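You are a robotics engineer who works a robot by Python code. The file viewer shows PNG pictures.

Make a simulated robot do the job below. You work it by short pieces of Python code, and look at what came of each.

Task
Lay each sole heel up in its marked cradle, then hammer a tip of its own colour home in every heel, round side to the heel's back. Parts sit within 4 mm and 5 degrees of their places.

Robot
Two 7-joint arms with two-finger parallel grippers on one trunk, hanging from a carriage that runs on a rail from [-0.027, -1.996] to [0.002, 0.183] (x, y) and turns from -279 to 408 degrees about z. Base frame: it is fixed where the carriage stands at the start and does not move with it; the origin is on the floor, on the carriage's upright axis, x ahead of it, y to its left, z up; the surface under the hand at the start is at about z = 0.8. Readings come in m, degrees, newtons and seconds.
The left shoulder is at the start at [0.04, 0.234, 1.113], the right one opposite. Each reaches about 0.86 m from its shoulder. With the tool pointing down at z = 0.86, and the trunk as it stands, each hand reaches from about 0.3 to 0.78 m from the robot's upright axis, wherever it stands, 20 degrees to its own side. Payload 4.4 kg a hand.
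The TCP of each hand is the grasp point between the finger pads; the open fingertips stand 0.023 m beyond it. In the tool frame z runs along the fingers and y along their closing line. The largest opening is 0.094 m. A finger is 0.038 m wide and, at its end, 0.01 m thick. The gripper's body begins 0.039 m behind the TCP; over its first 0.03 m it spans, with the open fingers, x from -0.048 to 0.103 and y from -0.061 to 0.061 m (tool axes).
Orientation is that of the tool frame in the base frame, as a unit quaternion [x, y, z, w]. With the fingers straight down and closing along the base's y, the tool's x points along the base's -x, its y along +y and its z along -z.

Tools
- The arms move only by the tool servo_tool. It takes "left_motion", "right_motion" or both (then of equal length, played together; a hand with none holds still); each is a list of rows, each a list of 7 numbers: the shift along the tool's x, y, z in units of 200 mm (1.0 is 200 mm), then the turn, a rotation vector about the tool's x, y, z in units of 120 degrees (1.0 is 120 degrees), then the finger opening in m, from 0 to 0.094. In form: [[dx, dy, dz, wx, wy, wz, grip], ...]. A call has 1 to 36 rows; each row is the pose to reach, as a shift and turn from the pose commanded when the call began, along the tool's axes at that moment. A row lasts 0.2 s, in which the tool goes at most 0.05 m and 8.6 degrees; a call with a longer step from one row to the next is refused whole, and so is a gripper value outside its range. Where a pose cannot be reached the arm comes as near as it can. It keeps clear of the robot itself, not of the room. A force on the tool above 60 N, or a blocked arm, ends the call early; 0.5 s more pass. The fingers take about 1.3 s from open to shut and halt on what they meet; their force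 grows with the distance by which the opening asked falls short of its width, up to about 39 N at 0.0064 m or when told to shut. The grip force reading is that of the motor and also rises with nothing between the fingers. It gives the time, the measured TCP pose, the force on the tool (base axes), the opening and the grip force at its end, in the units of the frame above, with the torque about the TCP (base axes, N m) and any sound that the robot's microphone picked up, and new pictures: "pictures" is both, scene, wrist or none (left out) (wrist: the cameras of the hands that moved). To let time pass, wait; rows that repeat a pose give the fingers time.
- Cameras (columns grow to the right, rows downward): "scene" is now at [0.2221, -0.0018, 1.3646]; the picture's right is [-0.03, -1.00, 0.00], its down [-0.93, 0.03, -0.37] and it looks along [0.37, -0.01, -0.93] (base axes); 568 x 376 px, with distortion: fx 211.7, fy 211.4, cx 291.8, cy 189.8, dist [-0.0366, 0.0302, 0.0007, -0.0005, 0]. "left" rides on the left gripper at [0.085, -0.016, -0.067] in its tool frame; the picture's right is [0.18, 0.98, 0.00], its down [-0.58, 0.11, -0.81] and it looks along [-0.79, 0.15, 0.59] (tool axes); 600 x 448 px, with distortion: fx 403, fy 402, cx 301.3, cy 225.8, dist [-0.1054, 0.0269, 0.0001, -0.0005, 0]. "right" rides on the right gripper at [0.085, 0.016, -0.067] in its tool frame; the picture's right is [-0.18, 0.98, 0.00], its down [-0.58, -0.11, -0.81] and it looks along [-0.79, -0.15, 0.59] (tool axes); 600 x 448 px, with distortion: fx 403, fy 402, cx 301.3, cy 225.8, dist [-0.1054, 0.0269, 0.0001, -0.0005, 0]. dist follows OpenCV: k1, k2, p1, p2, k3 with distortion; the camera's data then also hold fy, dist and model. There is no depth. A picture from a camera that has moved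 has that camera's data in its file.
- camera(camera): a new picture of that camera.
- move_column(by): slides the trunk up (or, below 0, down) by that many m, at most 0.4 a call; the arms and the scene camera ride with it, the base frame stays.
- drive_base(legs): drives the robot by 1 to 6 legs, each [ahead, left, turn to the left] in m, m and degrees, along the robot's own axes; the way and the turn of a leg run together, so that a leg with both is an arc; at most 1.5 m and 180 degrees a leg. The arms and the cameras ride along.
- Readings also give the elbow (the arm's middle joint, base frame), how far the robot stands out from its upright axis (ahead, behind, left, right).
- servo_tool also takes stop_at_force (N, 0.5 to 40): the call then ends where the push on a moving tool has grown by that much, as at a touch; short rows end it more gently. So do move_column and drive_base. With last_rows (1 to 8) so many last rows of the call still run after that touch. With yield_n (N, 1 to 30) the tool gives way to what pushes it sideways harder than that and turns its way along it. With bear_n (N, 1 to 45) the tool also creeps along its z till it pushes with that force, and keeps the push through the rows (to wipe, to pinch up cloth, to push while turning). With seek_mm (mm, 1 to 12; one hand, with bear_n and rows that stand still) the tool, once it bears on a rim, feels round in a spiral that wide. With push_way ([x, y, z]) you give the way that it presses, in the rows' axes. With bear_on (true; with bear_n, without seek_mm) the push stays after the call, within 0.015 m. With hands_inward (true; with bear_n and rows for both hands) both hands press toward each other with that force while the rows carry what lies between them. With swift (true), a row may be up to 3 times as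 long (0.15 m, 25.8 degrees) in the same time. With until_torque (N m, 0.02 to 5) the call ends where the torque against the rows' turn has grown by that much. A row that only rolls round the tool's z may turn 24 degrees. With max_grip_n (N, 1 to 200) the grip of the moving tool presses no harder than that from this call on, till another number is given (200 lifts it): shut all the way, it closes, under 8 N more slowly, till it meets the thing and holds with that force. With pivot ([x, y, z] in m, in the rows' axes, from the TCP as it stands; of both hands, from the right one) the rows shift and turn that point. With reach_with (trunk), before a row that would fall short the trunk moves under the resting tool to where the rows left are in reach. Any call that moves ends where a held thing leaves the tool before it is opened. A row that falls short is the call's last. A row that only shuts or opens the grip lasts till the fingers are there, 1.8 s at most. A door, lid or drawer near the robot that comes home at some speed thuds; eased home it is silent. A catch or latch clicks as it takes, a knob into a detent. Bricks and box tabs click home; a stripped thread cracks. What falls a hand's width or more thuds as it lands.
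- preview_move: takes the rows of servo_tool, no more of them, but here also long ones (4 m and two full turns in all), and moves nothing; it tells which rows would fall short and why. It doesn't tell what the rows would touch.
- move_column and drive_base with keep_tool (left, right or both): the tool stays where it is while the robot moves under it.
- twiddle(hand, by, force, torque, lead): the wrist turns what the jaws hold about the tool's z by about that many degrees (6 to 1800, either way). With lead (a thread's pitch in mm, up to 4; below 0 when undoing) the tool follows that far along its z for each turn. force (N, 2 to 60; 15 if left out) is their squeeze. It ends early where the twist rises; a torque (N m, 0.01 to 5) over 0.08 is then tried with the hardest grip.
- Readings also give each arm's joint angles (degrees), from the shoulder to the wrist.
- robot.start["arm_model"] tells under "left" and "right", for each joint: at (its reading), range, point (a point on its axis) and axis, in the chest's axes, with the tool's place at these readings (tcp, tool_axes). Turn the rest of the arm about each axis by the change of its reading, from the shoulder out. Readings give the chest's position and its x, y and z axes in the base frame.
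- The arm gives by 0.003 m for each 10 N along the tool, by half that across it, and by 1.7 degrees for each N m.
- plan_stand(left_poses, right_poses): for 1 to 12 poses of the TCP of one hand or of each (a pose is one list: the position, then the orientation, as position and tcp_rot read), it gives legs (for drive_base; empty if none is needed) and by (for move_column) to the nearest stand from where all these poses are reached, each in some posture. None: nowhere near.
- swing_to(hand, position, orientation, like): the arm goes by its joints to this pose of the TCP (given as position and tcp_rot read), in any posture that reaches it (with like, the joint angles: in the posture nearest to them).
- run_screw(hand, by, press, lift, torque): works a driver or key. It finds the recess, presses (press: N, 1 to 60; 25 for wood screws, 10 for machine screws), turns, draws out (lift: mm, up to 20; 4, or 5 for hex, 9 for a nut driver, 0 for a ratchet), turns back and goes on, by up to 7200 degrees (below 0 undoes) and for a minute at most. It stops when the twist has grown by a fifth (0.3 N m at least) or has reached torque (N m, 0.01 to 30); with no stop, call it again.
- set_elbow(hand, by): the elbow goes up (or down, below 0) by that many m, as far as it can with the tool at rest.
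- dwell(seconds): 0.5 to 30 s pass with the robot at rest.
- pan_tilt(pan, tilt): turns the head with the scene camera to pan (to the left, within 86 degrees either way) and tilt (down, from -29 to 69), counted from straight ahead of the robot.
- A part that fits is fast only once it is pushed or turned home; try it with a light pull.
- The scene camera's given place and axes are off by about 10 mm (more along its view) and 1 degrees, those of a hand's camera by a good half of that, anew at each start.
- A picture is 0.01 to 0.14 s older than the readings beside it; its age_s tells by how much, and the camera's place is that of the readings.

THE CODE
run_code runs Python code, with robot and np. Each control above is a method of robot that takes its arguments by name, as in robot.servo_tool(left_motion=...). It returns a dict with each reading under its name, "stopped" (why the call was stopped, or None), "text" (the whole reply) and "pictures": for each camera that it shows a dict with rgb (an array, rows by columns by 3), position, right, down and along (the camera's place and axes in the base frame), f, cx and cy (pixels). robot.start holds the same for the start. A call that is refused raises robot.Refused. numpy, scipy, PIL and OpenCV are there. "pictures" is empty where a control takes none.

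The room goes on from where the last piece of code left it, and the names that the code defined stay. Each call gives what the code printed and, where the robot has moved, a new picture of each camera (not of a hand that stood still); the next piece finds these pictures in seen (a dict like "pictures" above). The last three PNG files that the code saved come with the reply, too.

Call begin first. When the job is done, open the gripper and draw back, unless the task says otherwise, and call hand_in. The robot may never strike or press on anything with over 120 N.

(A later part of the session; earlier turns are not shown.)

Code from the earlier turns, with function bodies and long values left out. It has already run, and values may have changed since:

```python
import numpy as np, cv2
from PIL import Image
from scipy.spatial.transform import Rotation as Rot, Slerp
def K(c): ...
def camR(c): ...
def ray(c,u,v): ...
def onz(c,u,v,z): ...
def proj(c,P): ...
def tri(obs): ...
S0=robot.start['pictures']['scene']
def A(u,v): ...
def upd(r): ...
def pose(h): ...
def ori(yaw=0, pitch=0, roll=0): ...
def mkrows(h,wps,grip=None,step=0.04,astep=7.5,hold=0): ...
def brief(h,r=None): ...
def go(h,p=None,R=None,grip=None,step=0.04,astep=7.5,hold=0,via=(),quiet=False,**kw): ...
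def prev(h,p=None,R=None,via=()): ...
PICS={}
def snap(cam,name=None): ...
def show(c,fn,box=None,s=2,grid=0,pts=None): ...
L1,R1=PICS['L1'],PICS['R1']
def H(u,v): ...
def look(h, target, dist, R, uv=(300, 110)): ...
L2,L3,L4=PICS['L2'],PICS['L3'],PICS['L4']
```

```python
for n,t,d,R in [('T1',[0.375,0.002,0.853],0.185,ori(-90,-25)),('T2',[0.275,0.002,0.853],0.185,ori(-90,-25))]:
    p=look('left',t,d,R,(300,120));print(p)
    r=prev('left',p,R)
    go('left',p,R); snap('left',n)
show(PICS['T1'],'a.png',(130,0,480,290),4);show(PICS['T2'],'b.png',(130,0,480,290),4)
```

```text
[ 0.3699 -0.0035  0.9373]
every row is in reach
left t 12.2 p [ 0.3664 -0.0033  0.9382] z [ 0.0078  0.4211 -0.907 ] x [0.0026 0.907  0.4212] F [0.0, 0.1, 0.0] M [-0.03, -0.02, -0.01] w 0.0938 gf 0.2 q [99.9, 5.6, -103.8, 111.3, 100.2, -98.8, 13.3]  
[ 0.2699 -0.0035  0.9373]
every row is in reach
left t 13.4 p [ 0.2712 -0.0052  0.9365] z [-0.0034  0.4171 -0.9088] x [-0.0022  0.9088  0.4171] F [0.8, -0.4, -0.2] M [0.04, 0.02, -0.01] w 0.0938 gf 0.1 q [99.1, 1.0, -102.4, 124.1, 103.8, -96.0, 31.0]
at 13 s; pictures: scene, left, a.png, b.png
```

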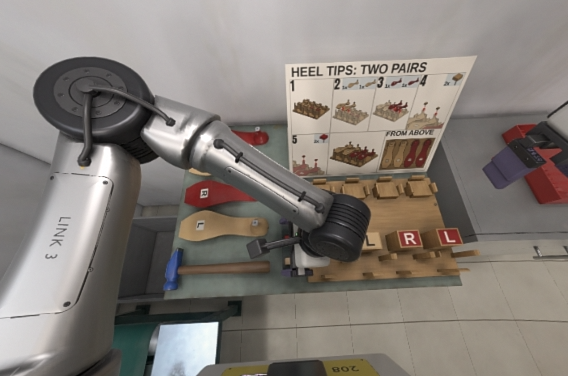

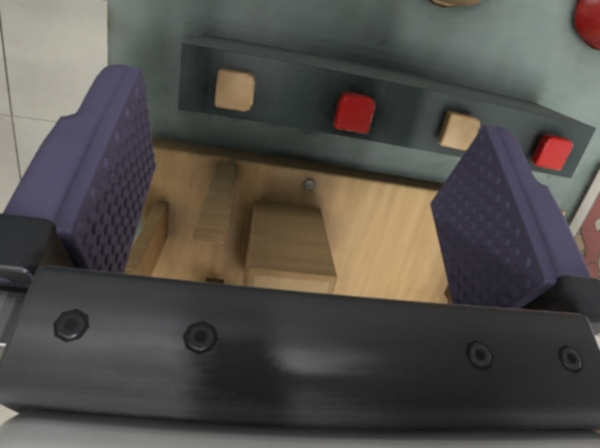

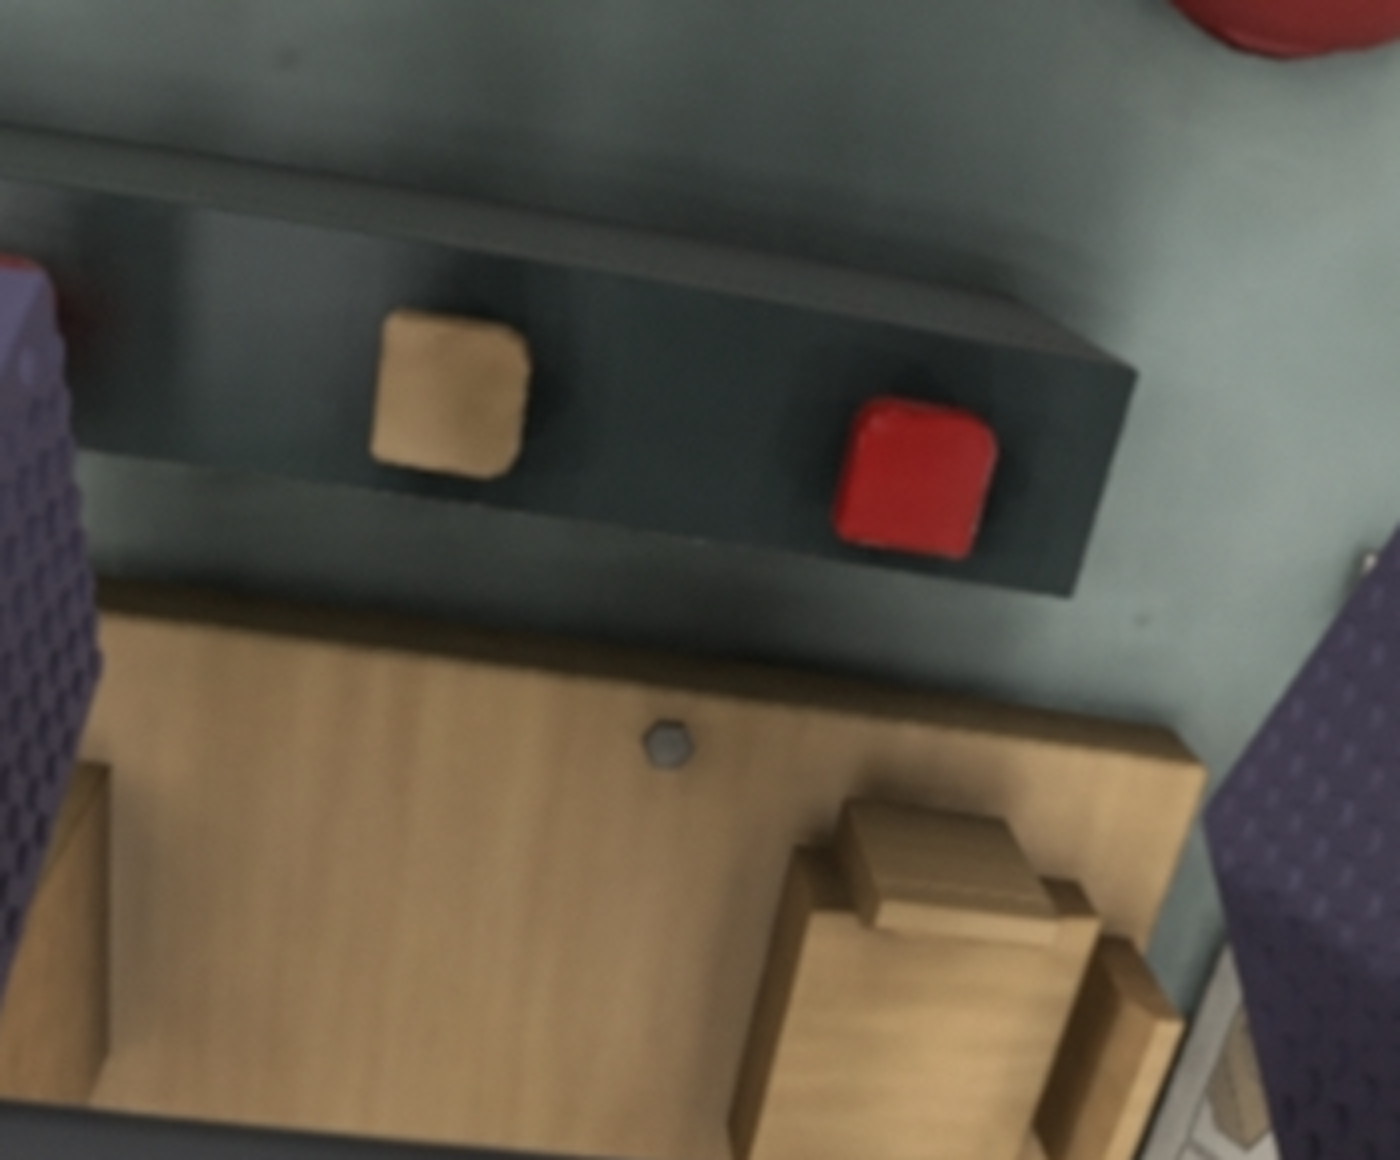

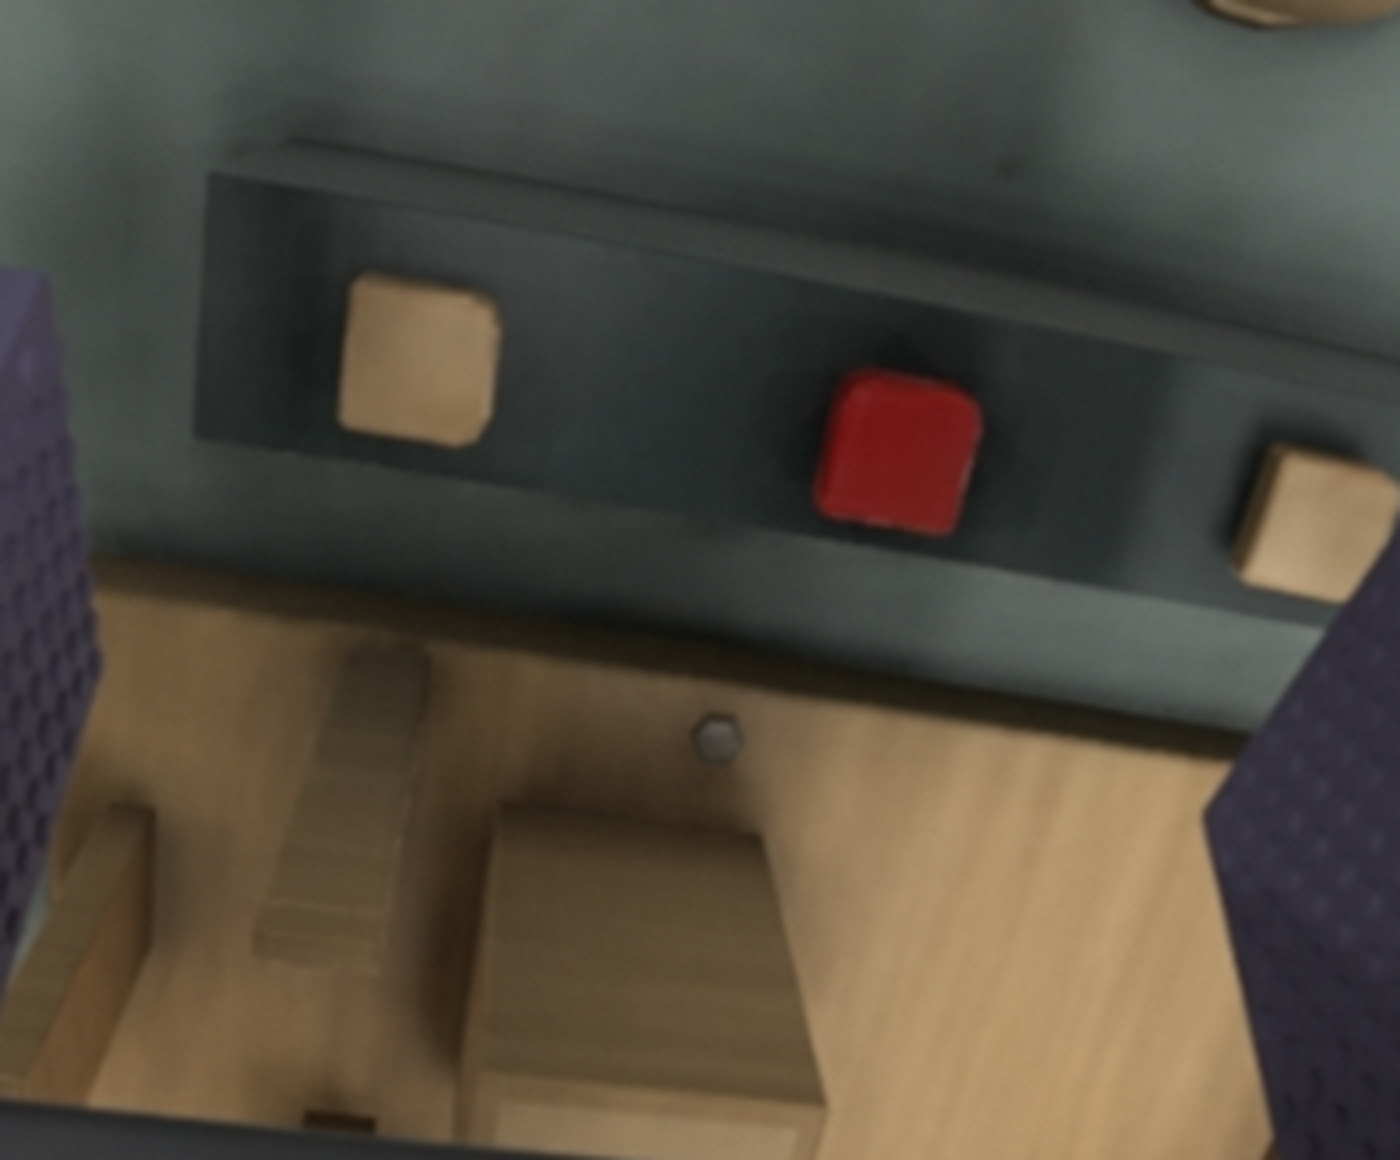

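```python
go('left',[0.30,0.0,1.02],ori(-90,-15),quiet=True)
for n,t,d,R in [('C1',[0.33,-0.12,0.84],0.30,ori(-90,0)),('C2',[0.38,-0.13,0.83],0.32,ori(-45,-10)),('C3',[0.36,-0.13,0.83],0.33,ori(0,-20))]:
    p=look('left',t,d,R,(300,130));print(p)
    r=prev('left',p,R)
    if 'every row' not in r['text']: continue
    go('left',p,R); snap('left',n)
for n,f in zip(['C1','C2','C3'],'abc'):
    if n in PICS: show(PICS[n],f+'.png',(0,0,600,310),2.5)
```

```text
[ 0.311  -0.0128  1.0036]
every row is in reach
left t 15.5 p [ 0.3114 -0.0098  1.004 ] z [-0.0071  0.0042 -1.    ] x [0.     1.     0.0042] F [-0.3, 0.3, 1.0] M [-0.02, 0.0, 0.0] w 0.0938 gf 0.1 q [100.4, 15.3, -89.3, 127.2, 100.5, -86.6, 21.6]  
[ 0.3034 -0.0835  1.027 ]
every row is in reach
left t 17.5 p [ 0.303  -0.0813  1.0281] z [-0.1232  0.1197 -0.9851] x [-0.6997  0.6935  0.1717] F [-0.5, -0.2, 0.0] M [-0.03, 0.0, -0.01] w 0.0938 gf 0.0 q [106.3, 1.7, -91.2, 111.9, 113.8, -87.6, 63.7]  
[ 0.3051 -0.1525  1.0484]
every row is in reach
left t 19.7 p [ 0.3065 -0.1543  1.0489] z [-0.337   0.0073 -0.9415] x [-0.9415  0.0069  0.3371] F [0.4, 0.7, 0.0] M [0.01, 0.0, 0.02] w 0.0938 gf 0.1 q [107.7, -5.3, -92.2, 96.7, 126.9, -81.3, 97.7]
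at 20 s; pictures: scene, left, a.png, b.png, c.png
```

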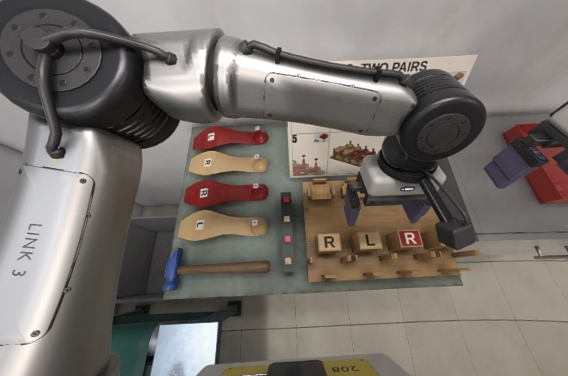

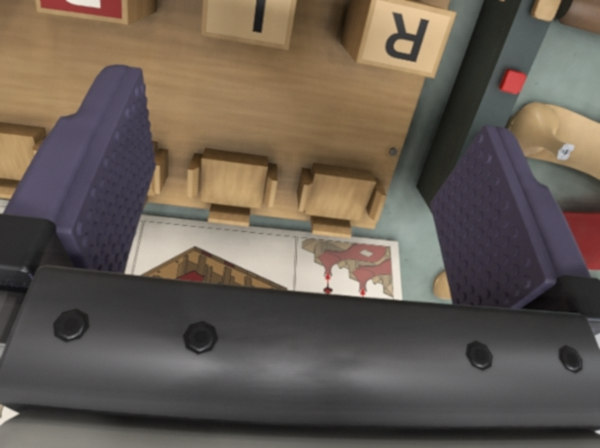

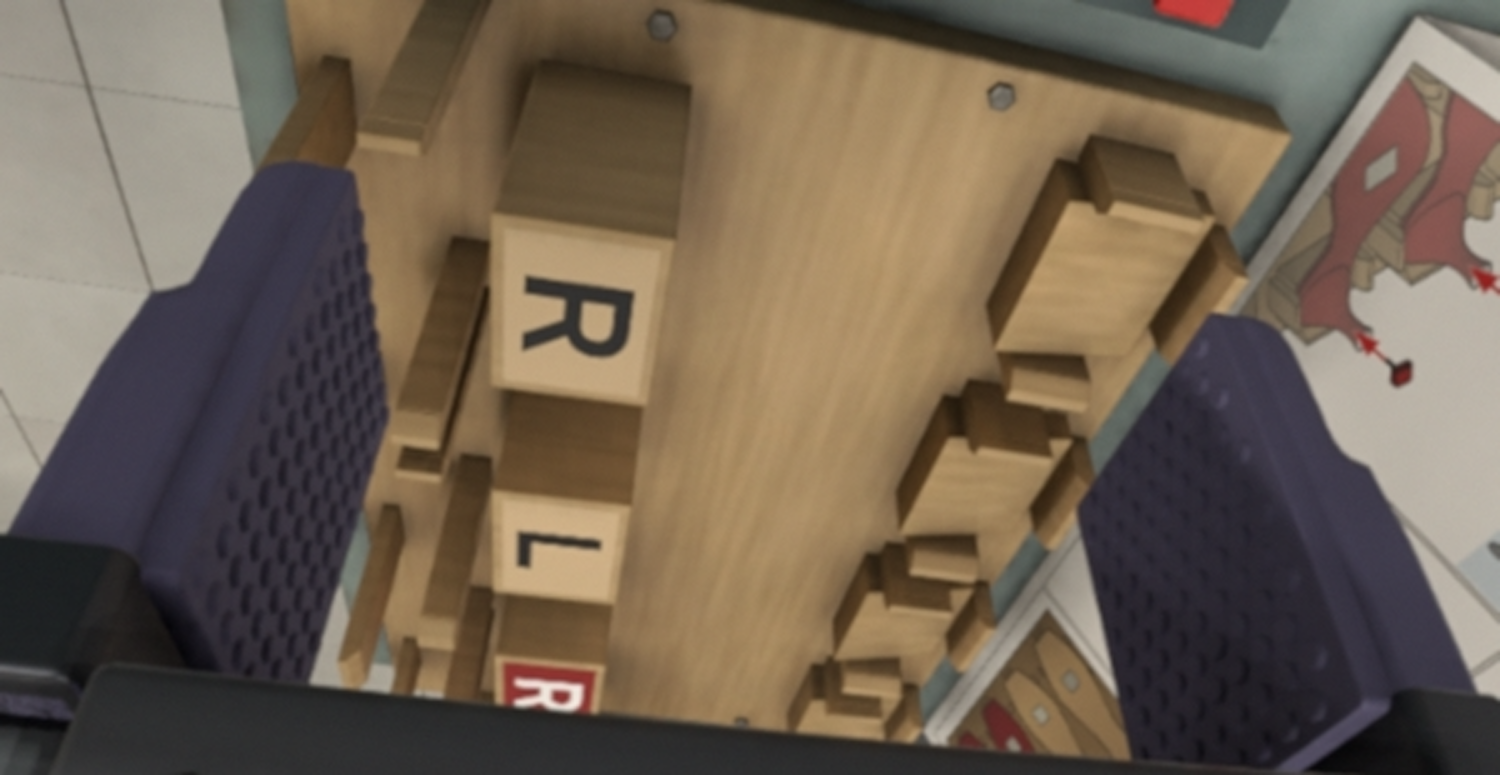

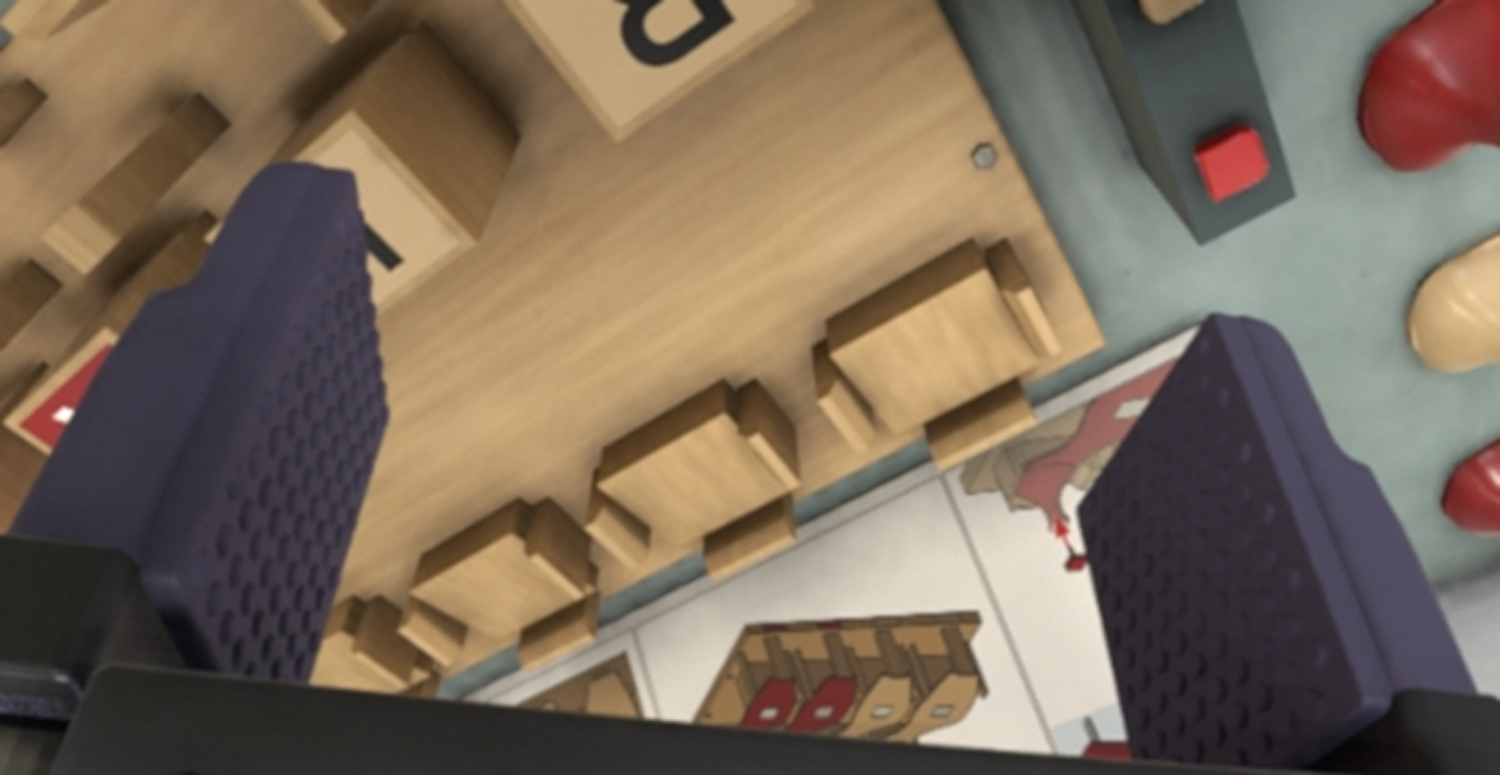

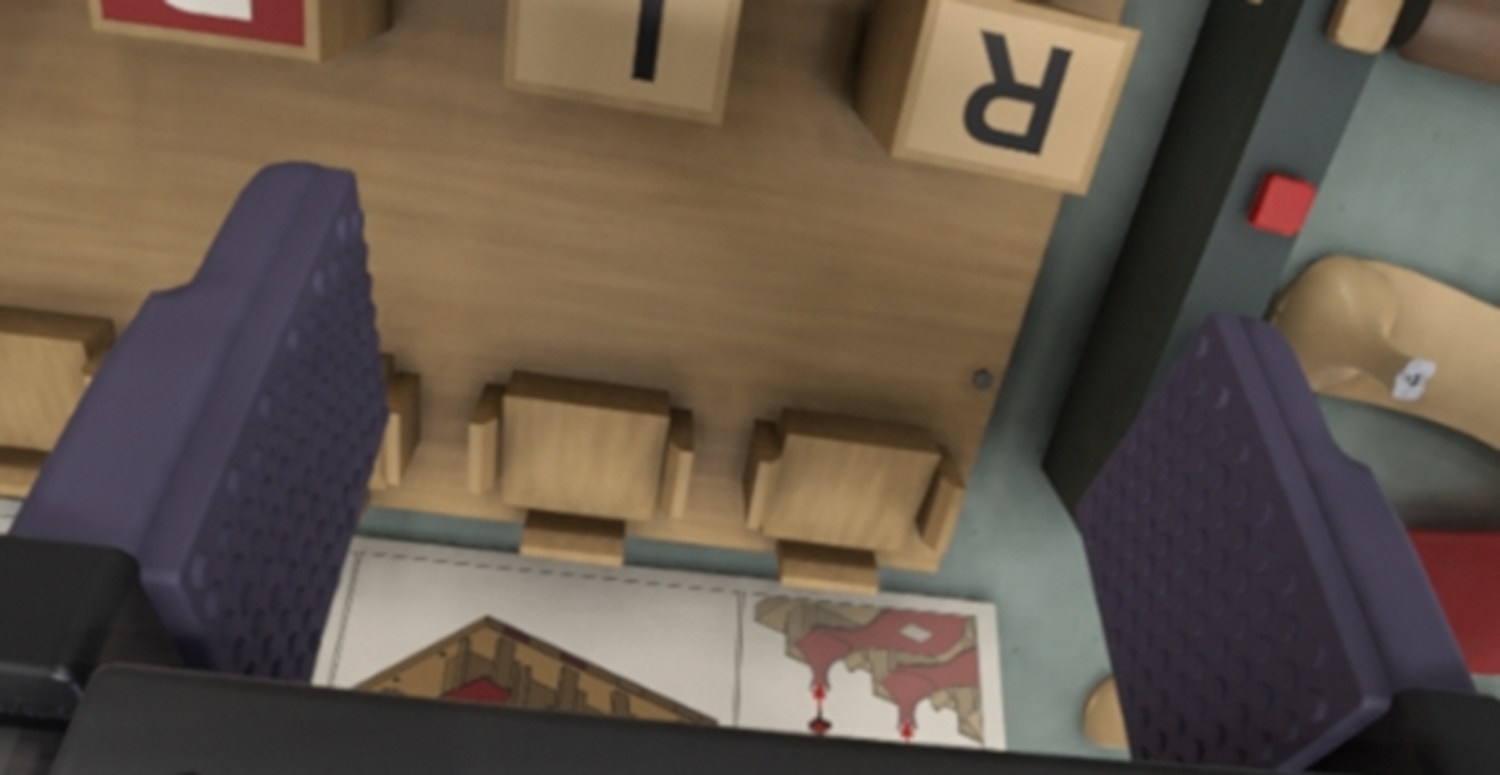

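```python
go('left',[0.33,0.30,1.05],ori(-20,-10),via=[([0.36,0.05,1.06],None)])
for n,t,d,R in [('D1',[0.30,-0.28,0.85],0.30,ori(0,-30)),('D2',[0.36,-0.22,0.83],0.30,ori(45,-10)),('D3',[0.34,-0.22,0.84],0.30,ori(90,-5))]:
    p=look('right',t,d,R,(300,130));print(p)
    r=prev('right',p,R)
    if 'every row' not in r['text']: continue
    go('right',p,R); snap('right',n)
for n,f in zip(['D1','D2','D3'],'abc'):
    if n in PICS: show(PICS[n],f+'.png',(0,0,600,310),2.5)
```

```text
left t 22.9 p [0.3249 0.2972 1.0508] z [-0.1648  0.053  -0.9849] x [-0.9267  0.3337  0.173 ] F [-0.2, -0.2, 0.5] M [0.01, 0.02, 0.0] w 0.0938 gf 0.1 q [107.0, 69.1, -90.1, 134.7, 113.2, -103.5, 48.2]  
[ 0.2896 -0.2599  1.0447]
every row is in reach
right t 24.3 p [ 0.2918 -0.2593  1.0471] z [-0.5019 -0.0005 -0.8649] x [-0.8649 -0.0019  0.5019] F [0.0, -0.2, -0.5] M [0.01, -0.01, 0.05] w 0.0939 gf 0.0 q [102.2, 63.0, -89.9, 132.8, 130.5, -103.5, 74.8]  
[ 0.2918 -0.2598  1.0094]
right hand would fall short: row 6 (row 6: joint 4 at its end (1 is at the shoulder); short by 0.004 m and 3.0 degrees; the last pose is in reach with the trunk moved by -0.05 m; with reach_with the robot looks for a place from which the rows are in reach)
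[ 0.3199 -0.3117  1.012 ]
every row is in reach
right t 27.3 p [ 0.3172 -0.3135  1.012 ] z [-0.0012 -0.0862 -0.9963] x [ 0.0043 -0.9963  0.0862] F [-0.6, 0.4, -0.2] M [0.04, 0.01, -0.05] w 0.0939 gf 0.1 q [92.8, 74.5, -79.7, 142.1, 99.0, -102.0, -22.0]
at 27 s; pictures: scene, right, left, a.png, c.png
```

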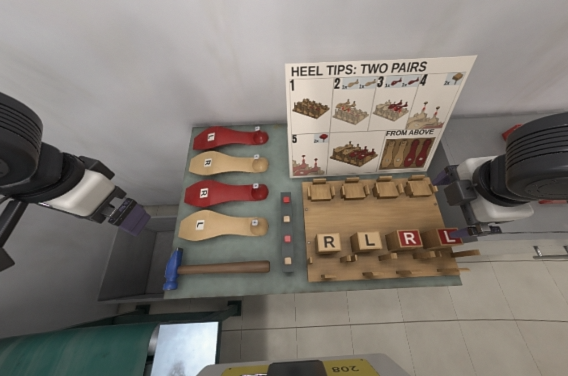

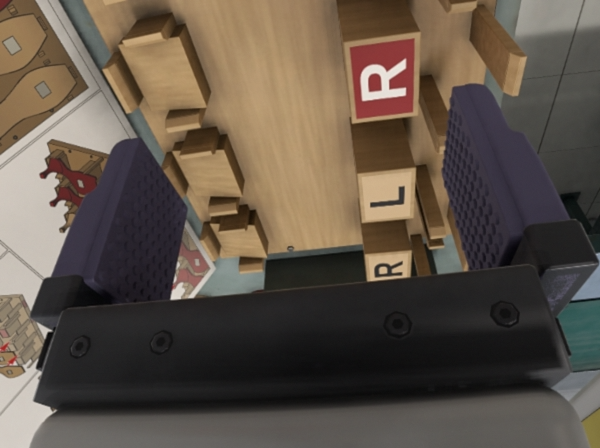

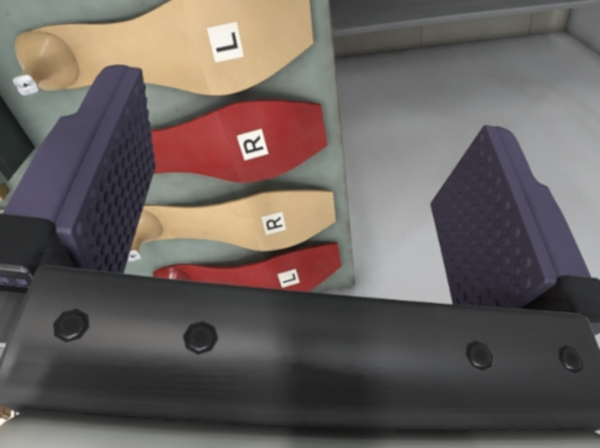

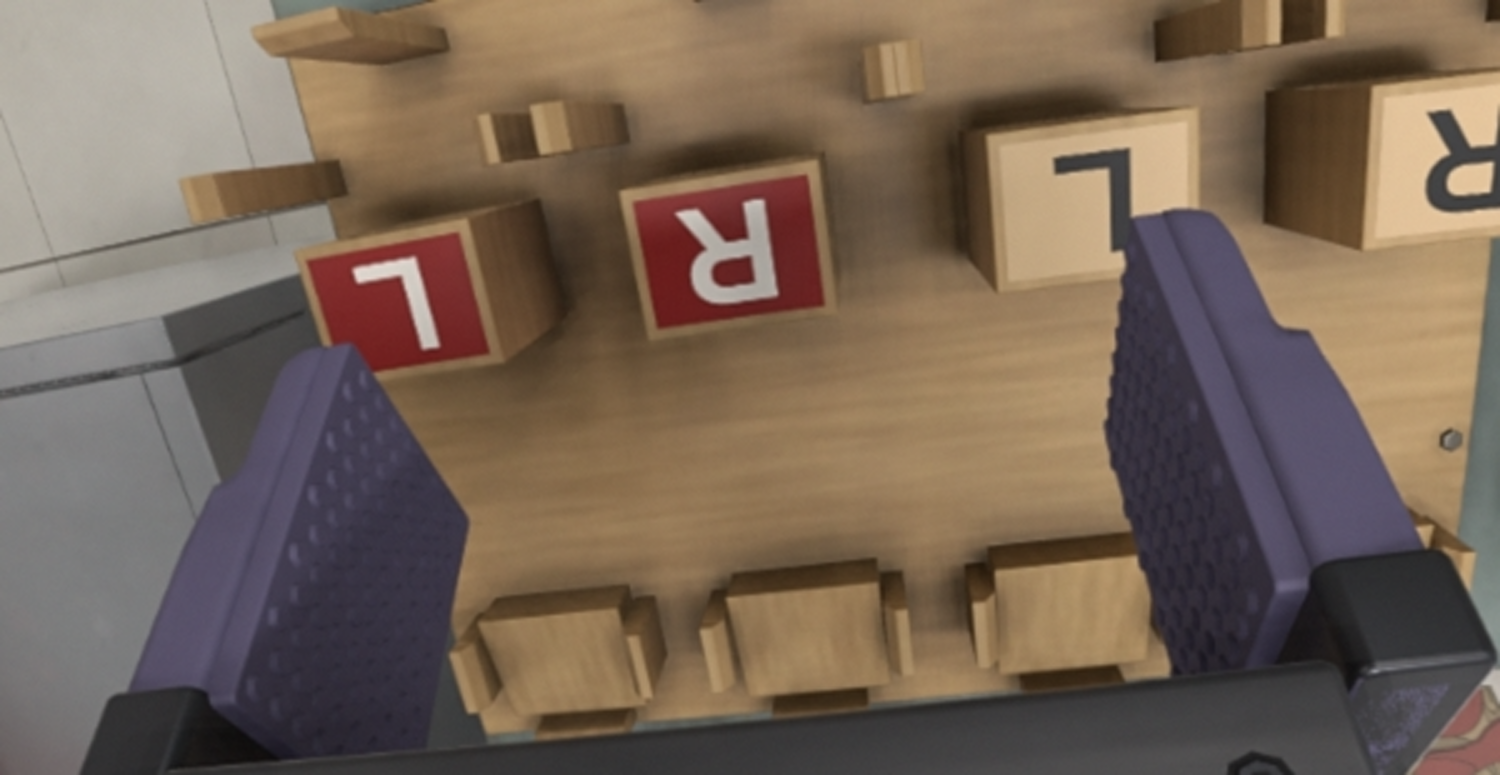

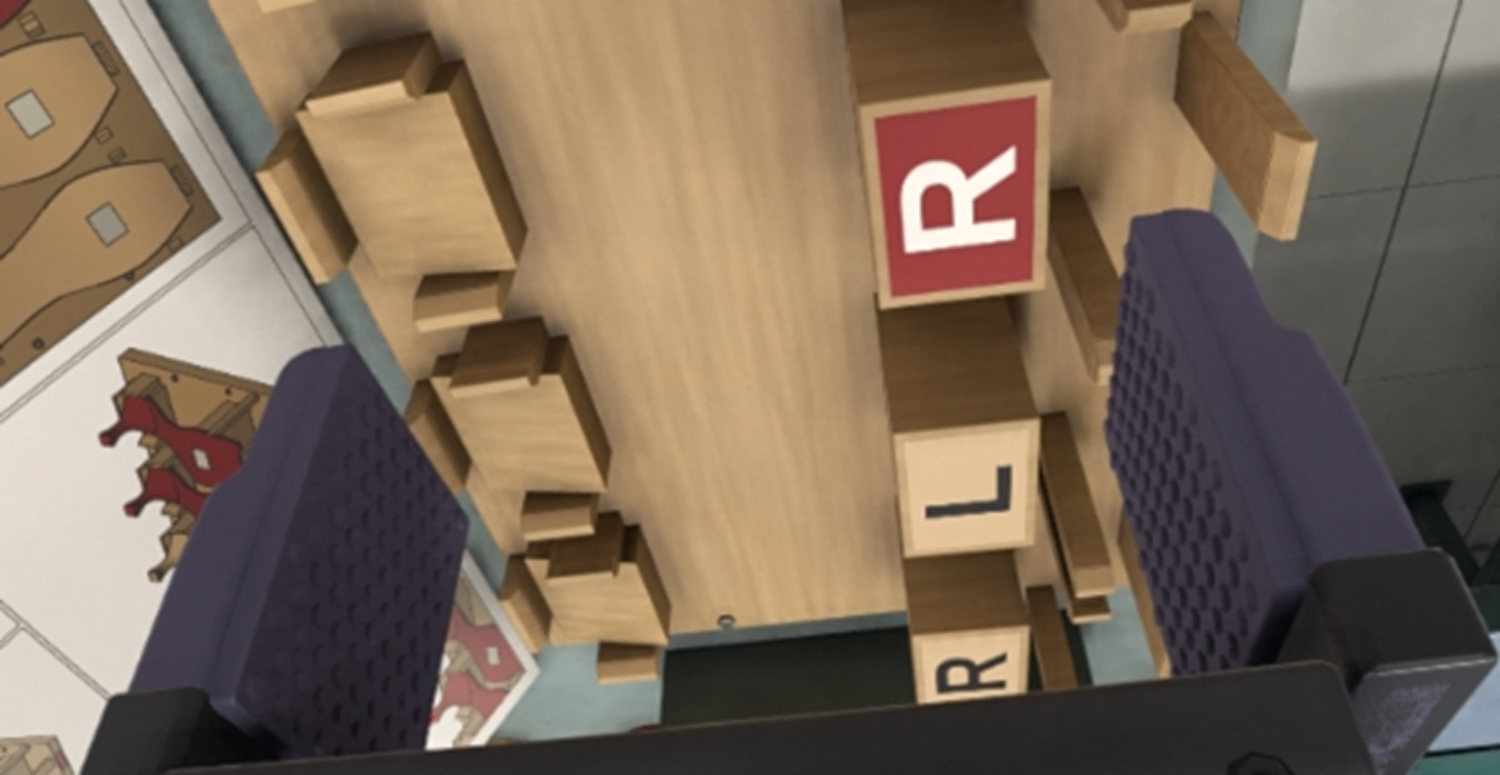

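```python
from scipy.optimize import least_squares
PICS['S0']=dict(S0)
def Z(s,x0=0,y0=0): return lambda u,v:(x0+(u+.5)/s-.5,y0+(v+.5)/s-.5)
OBS={}
def add(view,f,**pts):
    for k,uv in pts.items(): OBS.setdefault(k,{})[view]=f(*uv)
f25=Z(2.5)
add('C1',f25,B1NL=(493,213),B1FL=(678,228),B1FR=(645,406),B1NR=(493,386),B2NL=(495,491),B2FL=(632,503),B2FR=(613,604),B2NR=(495,593),B3NL=(497,655),B3FL=(606,665),scA=(1001,96),scB=(661,25),scC=(741,722),boFL=(1291,133),poBL=(1418,17),hoFR=(1262,47))
add('C2',f25,B1FR=(620,143),B2NL=(354,110),B2FL=(477,243),scA=(984,155),boFL=(1104,344),hoFR=(1201,244),hoFL=(1295,196),B3NL=(110,326),B3NR=(5,424))
add('C3',f25,B1NL=(1140,30),B1FL=(1086,194),B1FR=(892,156),B2FL=(723,123),B2FR=(504,87),B3FL=(319,60),B3FR=(92,29),scA=(982,379),boFL=(937,571),poBL=(996,603),heel4=(1413,380))
add('D1',f25,B4NR=(296,250),B4NL=(470,216),B4FL=(503,362),B3NR=(619,190),B3NL=(820,157),B3FL=(836,312),B3FR=(649,339),B2NR=(984,128),B2NL=(1198,106),B2FR=(998,291),B1NR=(1371,83),B1FR=(1363,250),scA=(1450,440))
add('D3',f25,B3FR=(860,106),B3NR=(1051,79),B3NL=(1046,290),B3FL=(881,309),B2FR=(894,433),B2NR=(1038,418),B2NL=(1033,545),B2FL=(903,558),B1FR=(913,634),B1NR=(1030,626),scA=(726,622),poBL=(539,667))
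add('R1',H,B4NR=(122,46),B4FR=(167,138),B4FL=(276,113),B3FR=(374,94),B3FL=(498,68),B2FR=(607,49),B2FL=(739,29),B1FR=(855,9),scA=(962,140),scC=(267,246),hoFR=(1065,234),hoFL=(1122,229),heel2=(1192,404))
f4=Z(4,130,0)
add('T1',f4,scA=(668,744),boFL=(1206,768),hoFL=(1137,372),hoFR=(1073,597))
add('T2',f4,scB=(717,738),hoNL=(210,172),hoNR=(193,437),B1NL=(470,1068),B1FL=(828,1106))
add('S0',A,B1FL=(714,773),B1FR=(801,772),B1NR=(805,843),B1NL=(717,846),B2FL=(872,768),B2FR=(956,767),B2NR=(969,835),B2NL=(884,838),B3FL=(1031,761),B3FR=(1116,757),B3NR=(1133,826),B3NL=(1046,831),B4FL=(1190,754),B4FR=(1274,752),B4NR=(1293,816),B4NL=(1208,821),scA=(666,678),scB=(675,809),scC=(1183,657),heel4=(459,730),heel3=(462,583),heel2=(466,466),heel1=(470,353),poBL=(600,550),boFL=(648,570))
add('L1',H,heel4=(336,148),heel3=(335,391),heel2=(338,545),scA=(4,165),lab3=(716,371),toe3a=(819,357),toe3b=(793,428),toe2a=(756,509),toe2b=(733,565),toe4a=(906,160),toe4b=(864,254))
add('L2',H,heel3=(345,250),heel2=(357,428),heel1=(366,549),hoFL=(98,157),hoFLb=(163,65),lab3=(837,231),toe3a=(967,214),toe3b=(915,300),toe2a=(853,390),toe4b=(1060,82),toe1a=(785,482),toe1b=(760,524),poBL=(133,221))
add('L3',H,heel4=(461,166),heel3=(651,368),heel2=(760,485),heel1=(841,573),hoFL=(464,403),hoFLb=(478,304),lab3=(1088,62),poBL=(527,414),scA=(85,203))
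add('L4',H,heel4=(428,115),heel3=(773,180),heel2=(1037,238),hoFL=(640,331),hoFLb=(638,236),poBL=(773,312),scA=(513,368),boFL=(702,382),hoNL=(55,247))
CAL={'left':np.zeros(6),'right':np.zeros(6),'scene':np.zeros(6)}
def cc(c,x=None,e=None):
    if x is None: x=CAL[c.get('hand','scene')]
    if e is not None: x=x+e
    R=camR(c); U,_,Vt=np.linalg.svd(R); R=U@Vt
    d=dict(c); d['position']=np.array(c['position'])+R@x[:3]; R2=R@Rot.from_rotvec(x[3:]).as_matrix()
    d['right'],d['down'],d['along']=R2.T; return d
def BA(verbose=True):
    names=[k for k in OBS if len(OBS[k])>=2]; views=sorted({v for k in names for v in OBS[k]})
    P0=np.array([tri([(cc(PICS[v]),*uv) for v,uv in OBS[k].items()])[0] for k in names])
    hs=['left','right','scene']
    x0=np.concatenate([CAL[h] for h in hs]+[np.zeros(6*len(views)),P0.ravel()])
    idx={v:[i for i,k in enumerate(names) if v in OBS[k]] for v in views}
    uvs={v:np.array([OBS[names[i]][v] for i in idx[v]]) for v in views}
    def res(x,ret=False):
        cal={h:x[6*i:6*i+6] for i,h in enumerate(hs)}; E=x[18:18+6*len(views)].reshape(-1,6); P=x[18+6*len(views):].reshape(-1,3)
        r=[];D={}
        for j,v in enumerate(views):
            c=cc(PICS[v],cal[PICS[v].get('hand','scene')],E[j]); e=proj(c,P[idx[v]])-uvs[v]; D[v]=e; r.append(e.ravel()/0.5)
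        r.append((E/np.array([.0003]*3+[.0012]*3)).ravel())
        for h in hs: r.append(cal[h]/(np.array([.005]*3+[.01]*3)*(2 if h=='scene' else 1)))
        if ret: return cal,E,P,D
        return np.concatenate(r)
    s=least_squares(res,x0,loss='soft_l1',x_scale=1e-3,max_nfev=30)
    cal,E,P,D=res(s.x,True); CAL.update(cal)
    sd=np.sqrt(np.diag(np.linalg.inv(s.jac.T@s.jac)))
    for i,h in enumerate(hs): print(h,cal[h][:3]*1000,np.degrees(cal[h][3:]),'sd',sd[6*i:6*i+3]*1000)
    for j,v in enumerate(views):
        bad=[(names[i],np.round(e,1)) for i,e in zip(idx[v],D[v]) if np.linalg.norm(e)>1.3]
        print(v,round(float(np.sqrt((D[v]**2).mean())),2),np.round(E[j][:3]*1000,1),np.round(np.degrees(E[j][3:]),2),bad)
    global VE; VE={v:E[j] for j,v in enumerate(views)}
    return dict(zip(names,P))
PT=BA()
for k in sorted(PT): print(k,PT[k])
```

```text
left [-2.7435  2.8541  0.3645] [-0.2914 -0.2019 -0.396 ] sd [0.6195 0.8966 0.8708]
right [  0.7624   3.1445 -10.8074] [-0.1307  0.0813  0.4549] sd [0.7673 1.1802 1.2162]
scene [ -2.7657   5.6356 -15.8015] [0.5665 0.6434 1.3301] sd [3.0997 3.9307 1.8424]
C1 0.91 [-0.4 -0.1 -0.2] [ 0.02 -0.07 -0.  ] [('B1FL', array([0.1, 4. ])), ('poBL', array([ 0.4, -1.8]))]
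C2 0.37 [-0.1 -0.1  0.1] [ 0.04 -0.01 -0.02] []
C3 0.39 [-0.3  0.1 -0.3] [-0.02 -0.04 -0.01] []
D1 0.51 [ 0.1 -0.2  0.4] [ 0.03  0.01 -0.03] [('B2NR', array([0.1, 2.1]))]
D3 0.44 [-0.4  0.2 -0. ] [-0.1  -0.12 -0.01] []
L1 0.25 [ 0. -0. -0.] [-0.02 -0.02  0.05] []
L2 0.42 [ 0.2 -0.1 -0.1] [0.14 0.03 0.04] [('poBL', array([-1.5, -0.5]))]
L3 29.03 [ 0.1 -0.   0.1] [-0.03  0.1  -0.09] [('scA', array([100.4,  71.4]))]
L4 0.32 [-0.   0.1  0.3] [-0.03 -0.03 -0.  ] []
R1 0.4 [ 0.1  0.  -0.4] [0.03 0.09 0.05] []
S0 0.59 [-0.  0. -0.] [0. 0. 0.] [('B4FR', array([-2.7, -0.6]))]
T1 0.18 [0.4 0.3 0. ] [-0.05  0.08  0.01] []
T2 0.39 [ 0.  -0.   0.1] [ 0.01 -0.   -0.01] []
B1FL [ 0.2997 -0.063   0.886 ]
B1FR [ 0.2984 -0.1149  0.8868]
B1NL [ 0.2594 -0.063   0.8865]
B1NR [ 0.2586 -0.1146  0.8876]
B2FL [ 0.298  -0.1573  0.8864]
B2FR [ 0.297  -0.2088  0.8864]
B2NL [ 0.2585 -0.1567  0.8876]
B2NR [ 0.2575 -0.209   0.8877]
B3FL [ 0.2966 -0.2511  0.8867]
B3FR [ 0.2961 -0.3026  0.8869]
B3NL [ 0.2571 -0.2501  0.8875]
B3NR [ 0.2565 -0.3026  0.8884]
B4FL [ 0.2956 -0.3453  0.8873]
B4FR [ 0.3014 -0.4188  0.8531]
B4NL [ 0.256  -0.3426  0.8912]
B4NR [ 0.256  -0.393   0.8927]
boFL [ 0.4639 -0.0429  0.8167]
heel1 [0.639  0.0834 0.8504]
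heel2 [0.5384 0.0845 0.8501]
heel3 [0.4454 0.086  0.851 ]
heel4 [0.3434 0.0873 0.8514]
hoFL [0.4199 0.0189 0.8544]
hoFLb [0.4206 0.0181 0.8005]
hoFR [ 0.4199 -0.0083  0.8543]
hoNL [0.2217 0.0216 0.8556]
lab3 [0.43   0.2476 0.8219]
poBL [ 0.4863 -0.0081  0.8032]
scA [ 0.3794 -0.0493  0.8191]
scB [ 0.2893 -0.0462  0.8234]
scC [ 0.3747 -0.4141  0.8184]
toe2a [0.5229 0.2987 0.8075]
toe3a [0.4247 0.3009 0.8038]
toe3b [0.4684 0.3023 0.8039]
toe4b [0.3675 0.2996 0.8098]
at 27 s; pictures: none, as the robot has not moved
```

```python
del OBS['scA']['L3'],OBS['B1FL']['C1'],OBS['B4FR']['S0'],OBS['B2NR']['D1']
PT=BA()
for k in sorted(PT): print(k,PT[k])
def V(n): return cc(PICS[n],None,VE.get(n))
def ortho(c,z,xr,yr,res=0.0005,grid=0.02,interp=cv2.INTER_CUBIC):
    # picture: up=+x, left=+y
    xs=np.arange(xr[1],xr[0],-res);ys=np.arange(yr[1],yr[0],-res)
    X,Y=np.meshgrid(xs,ys,indexing='ij'); Zz=z(X,Y) if callable(z) else np.full(X.shape,z)
    q=(np.stack([X,Y,Zz],-1).reshape(-1,3)-c['position'])@camR(c)
    a=q[:,0]/q[:,2];b=q[:,1]/q[:,2];r2=a*a+b*b;k1,k2,p1,p2,k3=c['dist'];m=1+k1*r2+k2*r2*r2
    u=c['f']*(a*m+2*p1*a*b+p2*(r2+2*a*a))+c['cx'];v=c['fy']*(b*m+p1*(r2+2*b*b)+2*p2*a*b)+c['cy']
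    o=cv2.remap(c['rgb'],u.reshape(X.shape).astype('f4'),v.reshape(X.shape).astype('f4'),interp)
    if grid:
        for x in np.arange(np.ceil(xr[0]/grid)*grid,xr[1],grid):
            i=int(round((xr[1]-x)/res)); cv2.putText(o,'%.0f'%(x*1000),(2,i+4),0,.4,(255,255,0),1)
            for y in np.arange(np.ceil(yr[0]/grid)*grid,yr[1],grid):
                j=int(round((yr[1]-y)/res)); cv2.drawMarker(o,(j,i),(0,255,255),0,5,1)
        for y in np.arange(np.ceil(yr[0]/grid)*grid,yr[1],grid):
            j=int(round((yr[1]-y)/res)); cv2.putText(o,'%.0f'%(y*1000),(j-12,12),0,.4,(255,255,0),1)
    return o
def save(fn,*ims,ax=1): Image.fromarray(np.concatenate(ims,ax)).save(fn)
save('a.png',ortho(V('L1'),0.81,(0.29,0.60),(0.03,0.33),0.0004),ortho(V('L2'),0.81,(0.38,0.69),(0.03,0.33),0.0004))
```

```text
left [-2.6785  3.0999 -0.0616] [-0.3119 -0.1926 -0.3897] sd [0.6184 0.8789 0.8489]
right [  0.5945   3.2846 -11.1217] [-0.1612  0.1109  0.463 ] sd [0.7553 1.1931 1.2132]
scene [ -4.5814   3.9835 -16.4812] [0.429  0.8141 1.3165] sd [2.947  3.9071 1.8561]
C1 0.58 [-0.4 -0.2 -0.2] [ 0.02 -0.06 -0.  ] [('poBL', array([ 0.3, -1.8]))]
C2 0.38 [-0.1 -0.1  0.1] [ 0.04 -0.01 -0.02] []
C3 0.41 [-0.3  0.1 -0.3] [-0.02 -0.05 -0.01] []
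D1 0.3 [ 0.1 -0.2  0.4] [ 0.03  0.01 -0.03] []
D3 0.4 [-0.3  0.2  0. ] [-0.11 -0.14 -0.  ] []
L1 0.24 [ 0. -0.  0.] [-0.02 -0.01  0.04] []
L2 0.42 [ 0.1 -0.1 -0.1] [0.13 0.02 0.04] [('poBL', array([-1.5, -0.5]))]
L3 0.34 [ 0.2 -0.   0. ] [-0.02  0.07 -0.04] []
L4 0.3 [-0.   0.1  0.4] [-0.03 -0.03 -0.  ] []
R1 0.44 [ 0.1  0.  -0.5] [0.03 0.09 0.04] []
S0 0.39 [-0.  0. -0.] [0. 0. 0.] []
T1 0.22 [0.4 0.2 0. ] [-0.04  0.09  0.01] []
T2 0.29 [0. 0. 0.] [ 0.    0.   -0.01] []
B1FL [ 0.2998 -0.0632  0.887 ]
B1FR [ 0.2985 -0.1149  0.8872]
B1NL [ 0.2595 -0.0631  0.887 ]
B1NR [ 0.2586 -0.1146  0.888 ]
B2FL [ 0.2981 -0.1573  0.8867]
B2FR [ 0.2971 -0.2087  0.8869]
B2NL [ 0.2585 -0.1567  0.888 ]
B2NR [ 0.258  -0.209   0.8881]
B3FL [ 0.2967 -0.2511  0.8871]
B3FR [ 0.2961 -0.3027  0.8874]
B3NL [ 0.2571 -0.2501  0.888 ]
B3NR [ 0.2566 -0.3026  0.8888]
B4FL [ 0.2947 -0.3427  0.8936]
B4NL [ 0.256  -0.3416  0.8941]
B4NR [ 0.2561 -0.3929  0.8933]
boFL [ 0.464  -0.0429  0.8171]
heel1 [0.6386 0.0835 0.8512]
heel2 [0.5385 0.0846 0.8506]
heel3 [0.4455 0.086  0.8513]
heel4 [0.3434 0.0874 0.8517]
hoFL [0.42   0.019  0.8549]
hoFLb [0.4207 0.018  0.8007]
hoFR [ 0.42   -0.0082  0.8547]
hoNL [0.2217 0.0214 0.8558]
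lab3 [0.4301 0.2478 0.8223]
poBL [ 0.4863 -0.008   0.8036]
scA [ 0.3796 -0.0492  0.8196]
scB [ 0.2895 -0.0463  0.8238]
scC [ 0.3749 -0.4141  0.8189]
toe2a [0.5229 0.2988 0.8081]
toe3a [0.4247 0.301  0.8043]
toe3b [0.4684 0.3024 0.8045]
toe4b [0.3675 0.2997 0.8104]
at 27 s; pictures: a.png
```

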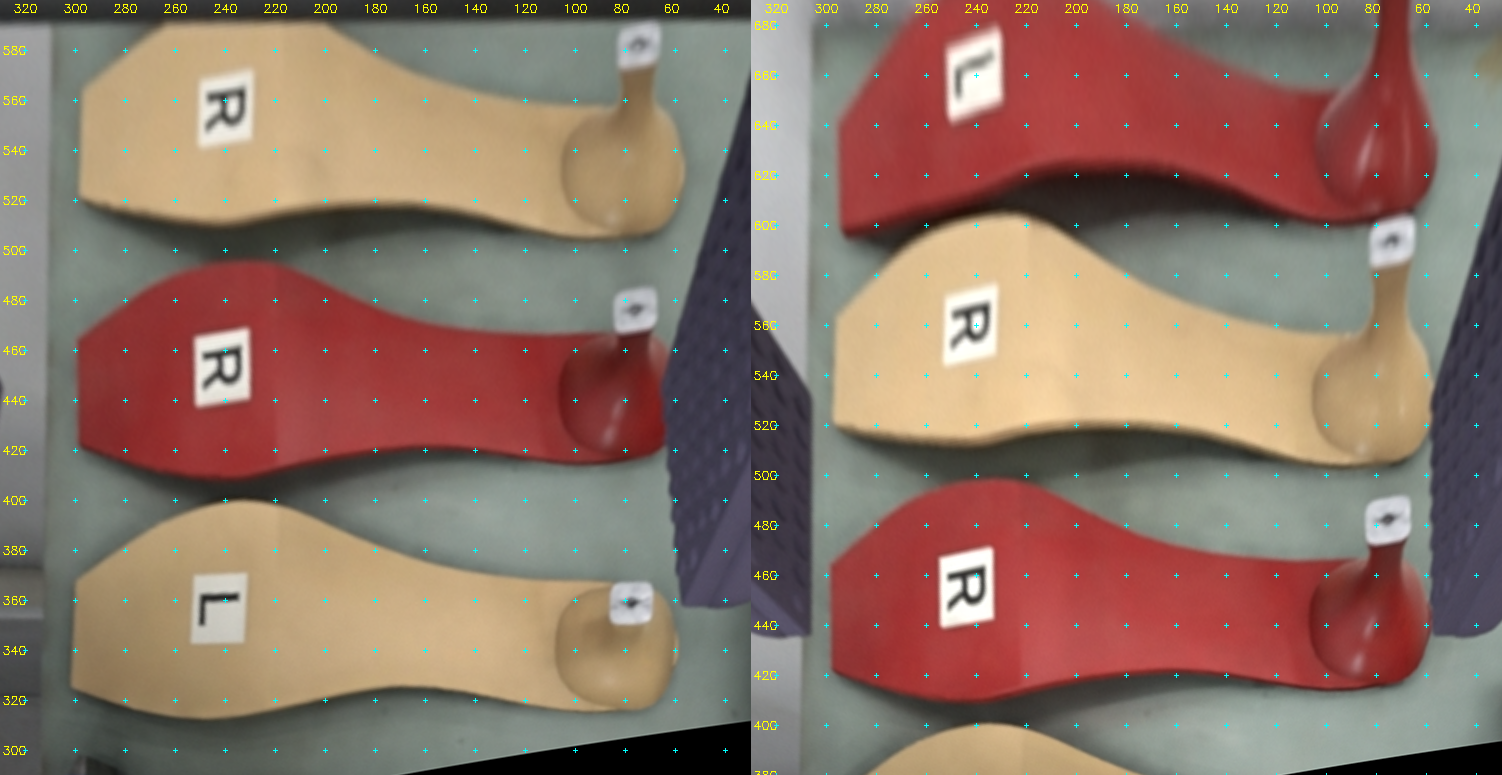

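```python
go('right',[0.36,-0.38,1.08],ori(30,-10),quiet=True)
for n,t,d,R in [('E1',[0.54,0.18,0.82],0.29,ori(0,-35)),('E2',[0.36,0.18,0.82],0.29,ori(0,-38)),('E3',[0.24,0.17,0.81],0.31,ori(0,-45))]:
    p=look('left',t,d,R,(300,130));print(p)
    r=prev('left',p,R)
    if 'every row' not in r['text']: continue
    go('left',p,R); snap('left',n)
for n,f in zip(['E1','E2','E3'],'abc'):
    if n in PICS: show(PICS[n],f+'.png',(0,0,600,310),2.5)
```

```text
[0.5468 0.1622 1.0056]
every row is in reach
left t 31.3 p [0.5484 0.1639 1.0013] z [-0.5775 -0.0025 -0.8164] x [-0.8164 -0.0013  0.5775] F [-0.2, -0.3, -0.6] M [0.0, 0.01, -0.03] w 0.0938 gf 0.1 q [98.9, 25.5, -103.2, 71.2, 125.9, -109.0, 47.3]  
[0.3766 0.1622 1.005 ]
every row is in reach
left t 32.8 p [0.376  0.1633 1.0067] z [-0.608   0.0082 -0.7939] x [-0.7939 -0.0007  0.6081] F [-0.8, -0.6, -0.4] M [-0.02, 0.02, -0.01] w 0.0938 gf 0.1 q [102.8, 40.8, -102.7, 113.0, 132.4, -95.9, 69.9]  
[0.2808 0.1499 1.0114]
every row is in reach
left t 33.8 p [0.2815 0.1486 1.0123] z [-0.7119 -0.0018 -0.7023] x [-0.7023  0.0008  0.7119] F [0.5, 0.4, -0.1] M [0.01, 0.02, -0.01] w 0.0938 gf 0.0 q [102.4, 42.8, -102.0, 128.0, 140.1, -88.4, 79.8]
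at 34 s; pictures: scene, right, left, a.png, b.png, c.png
```

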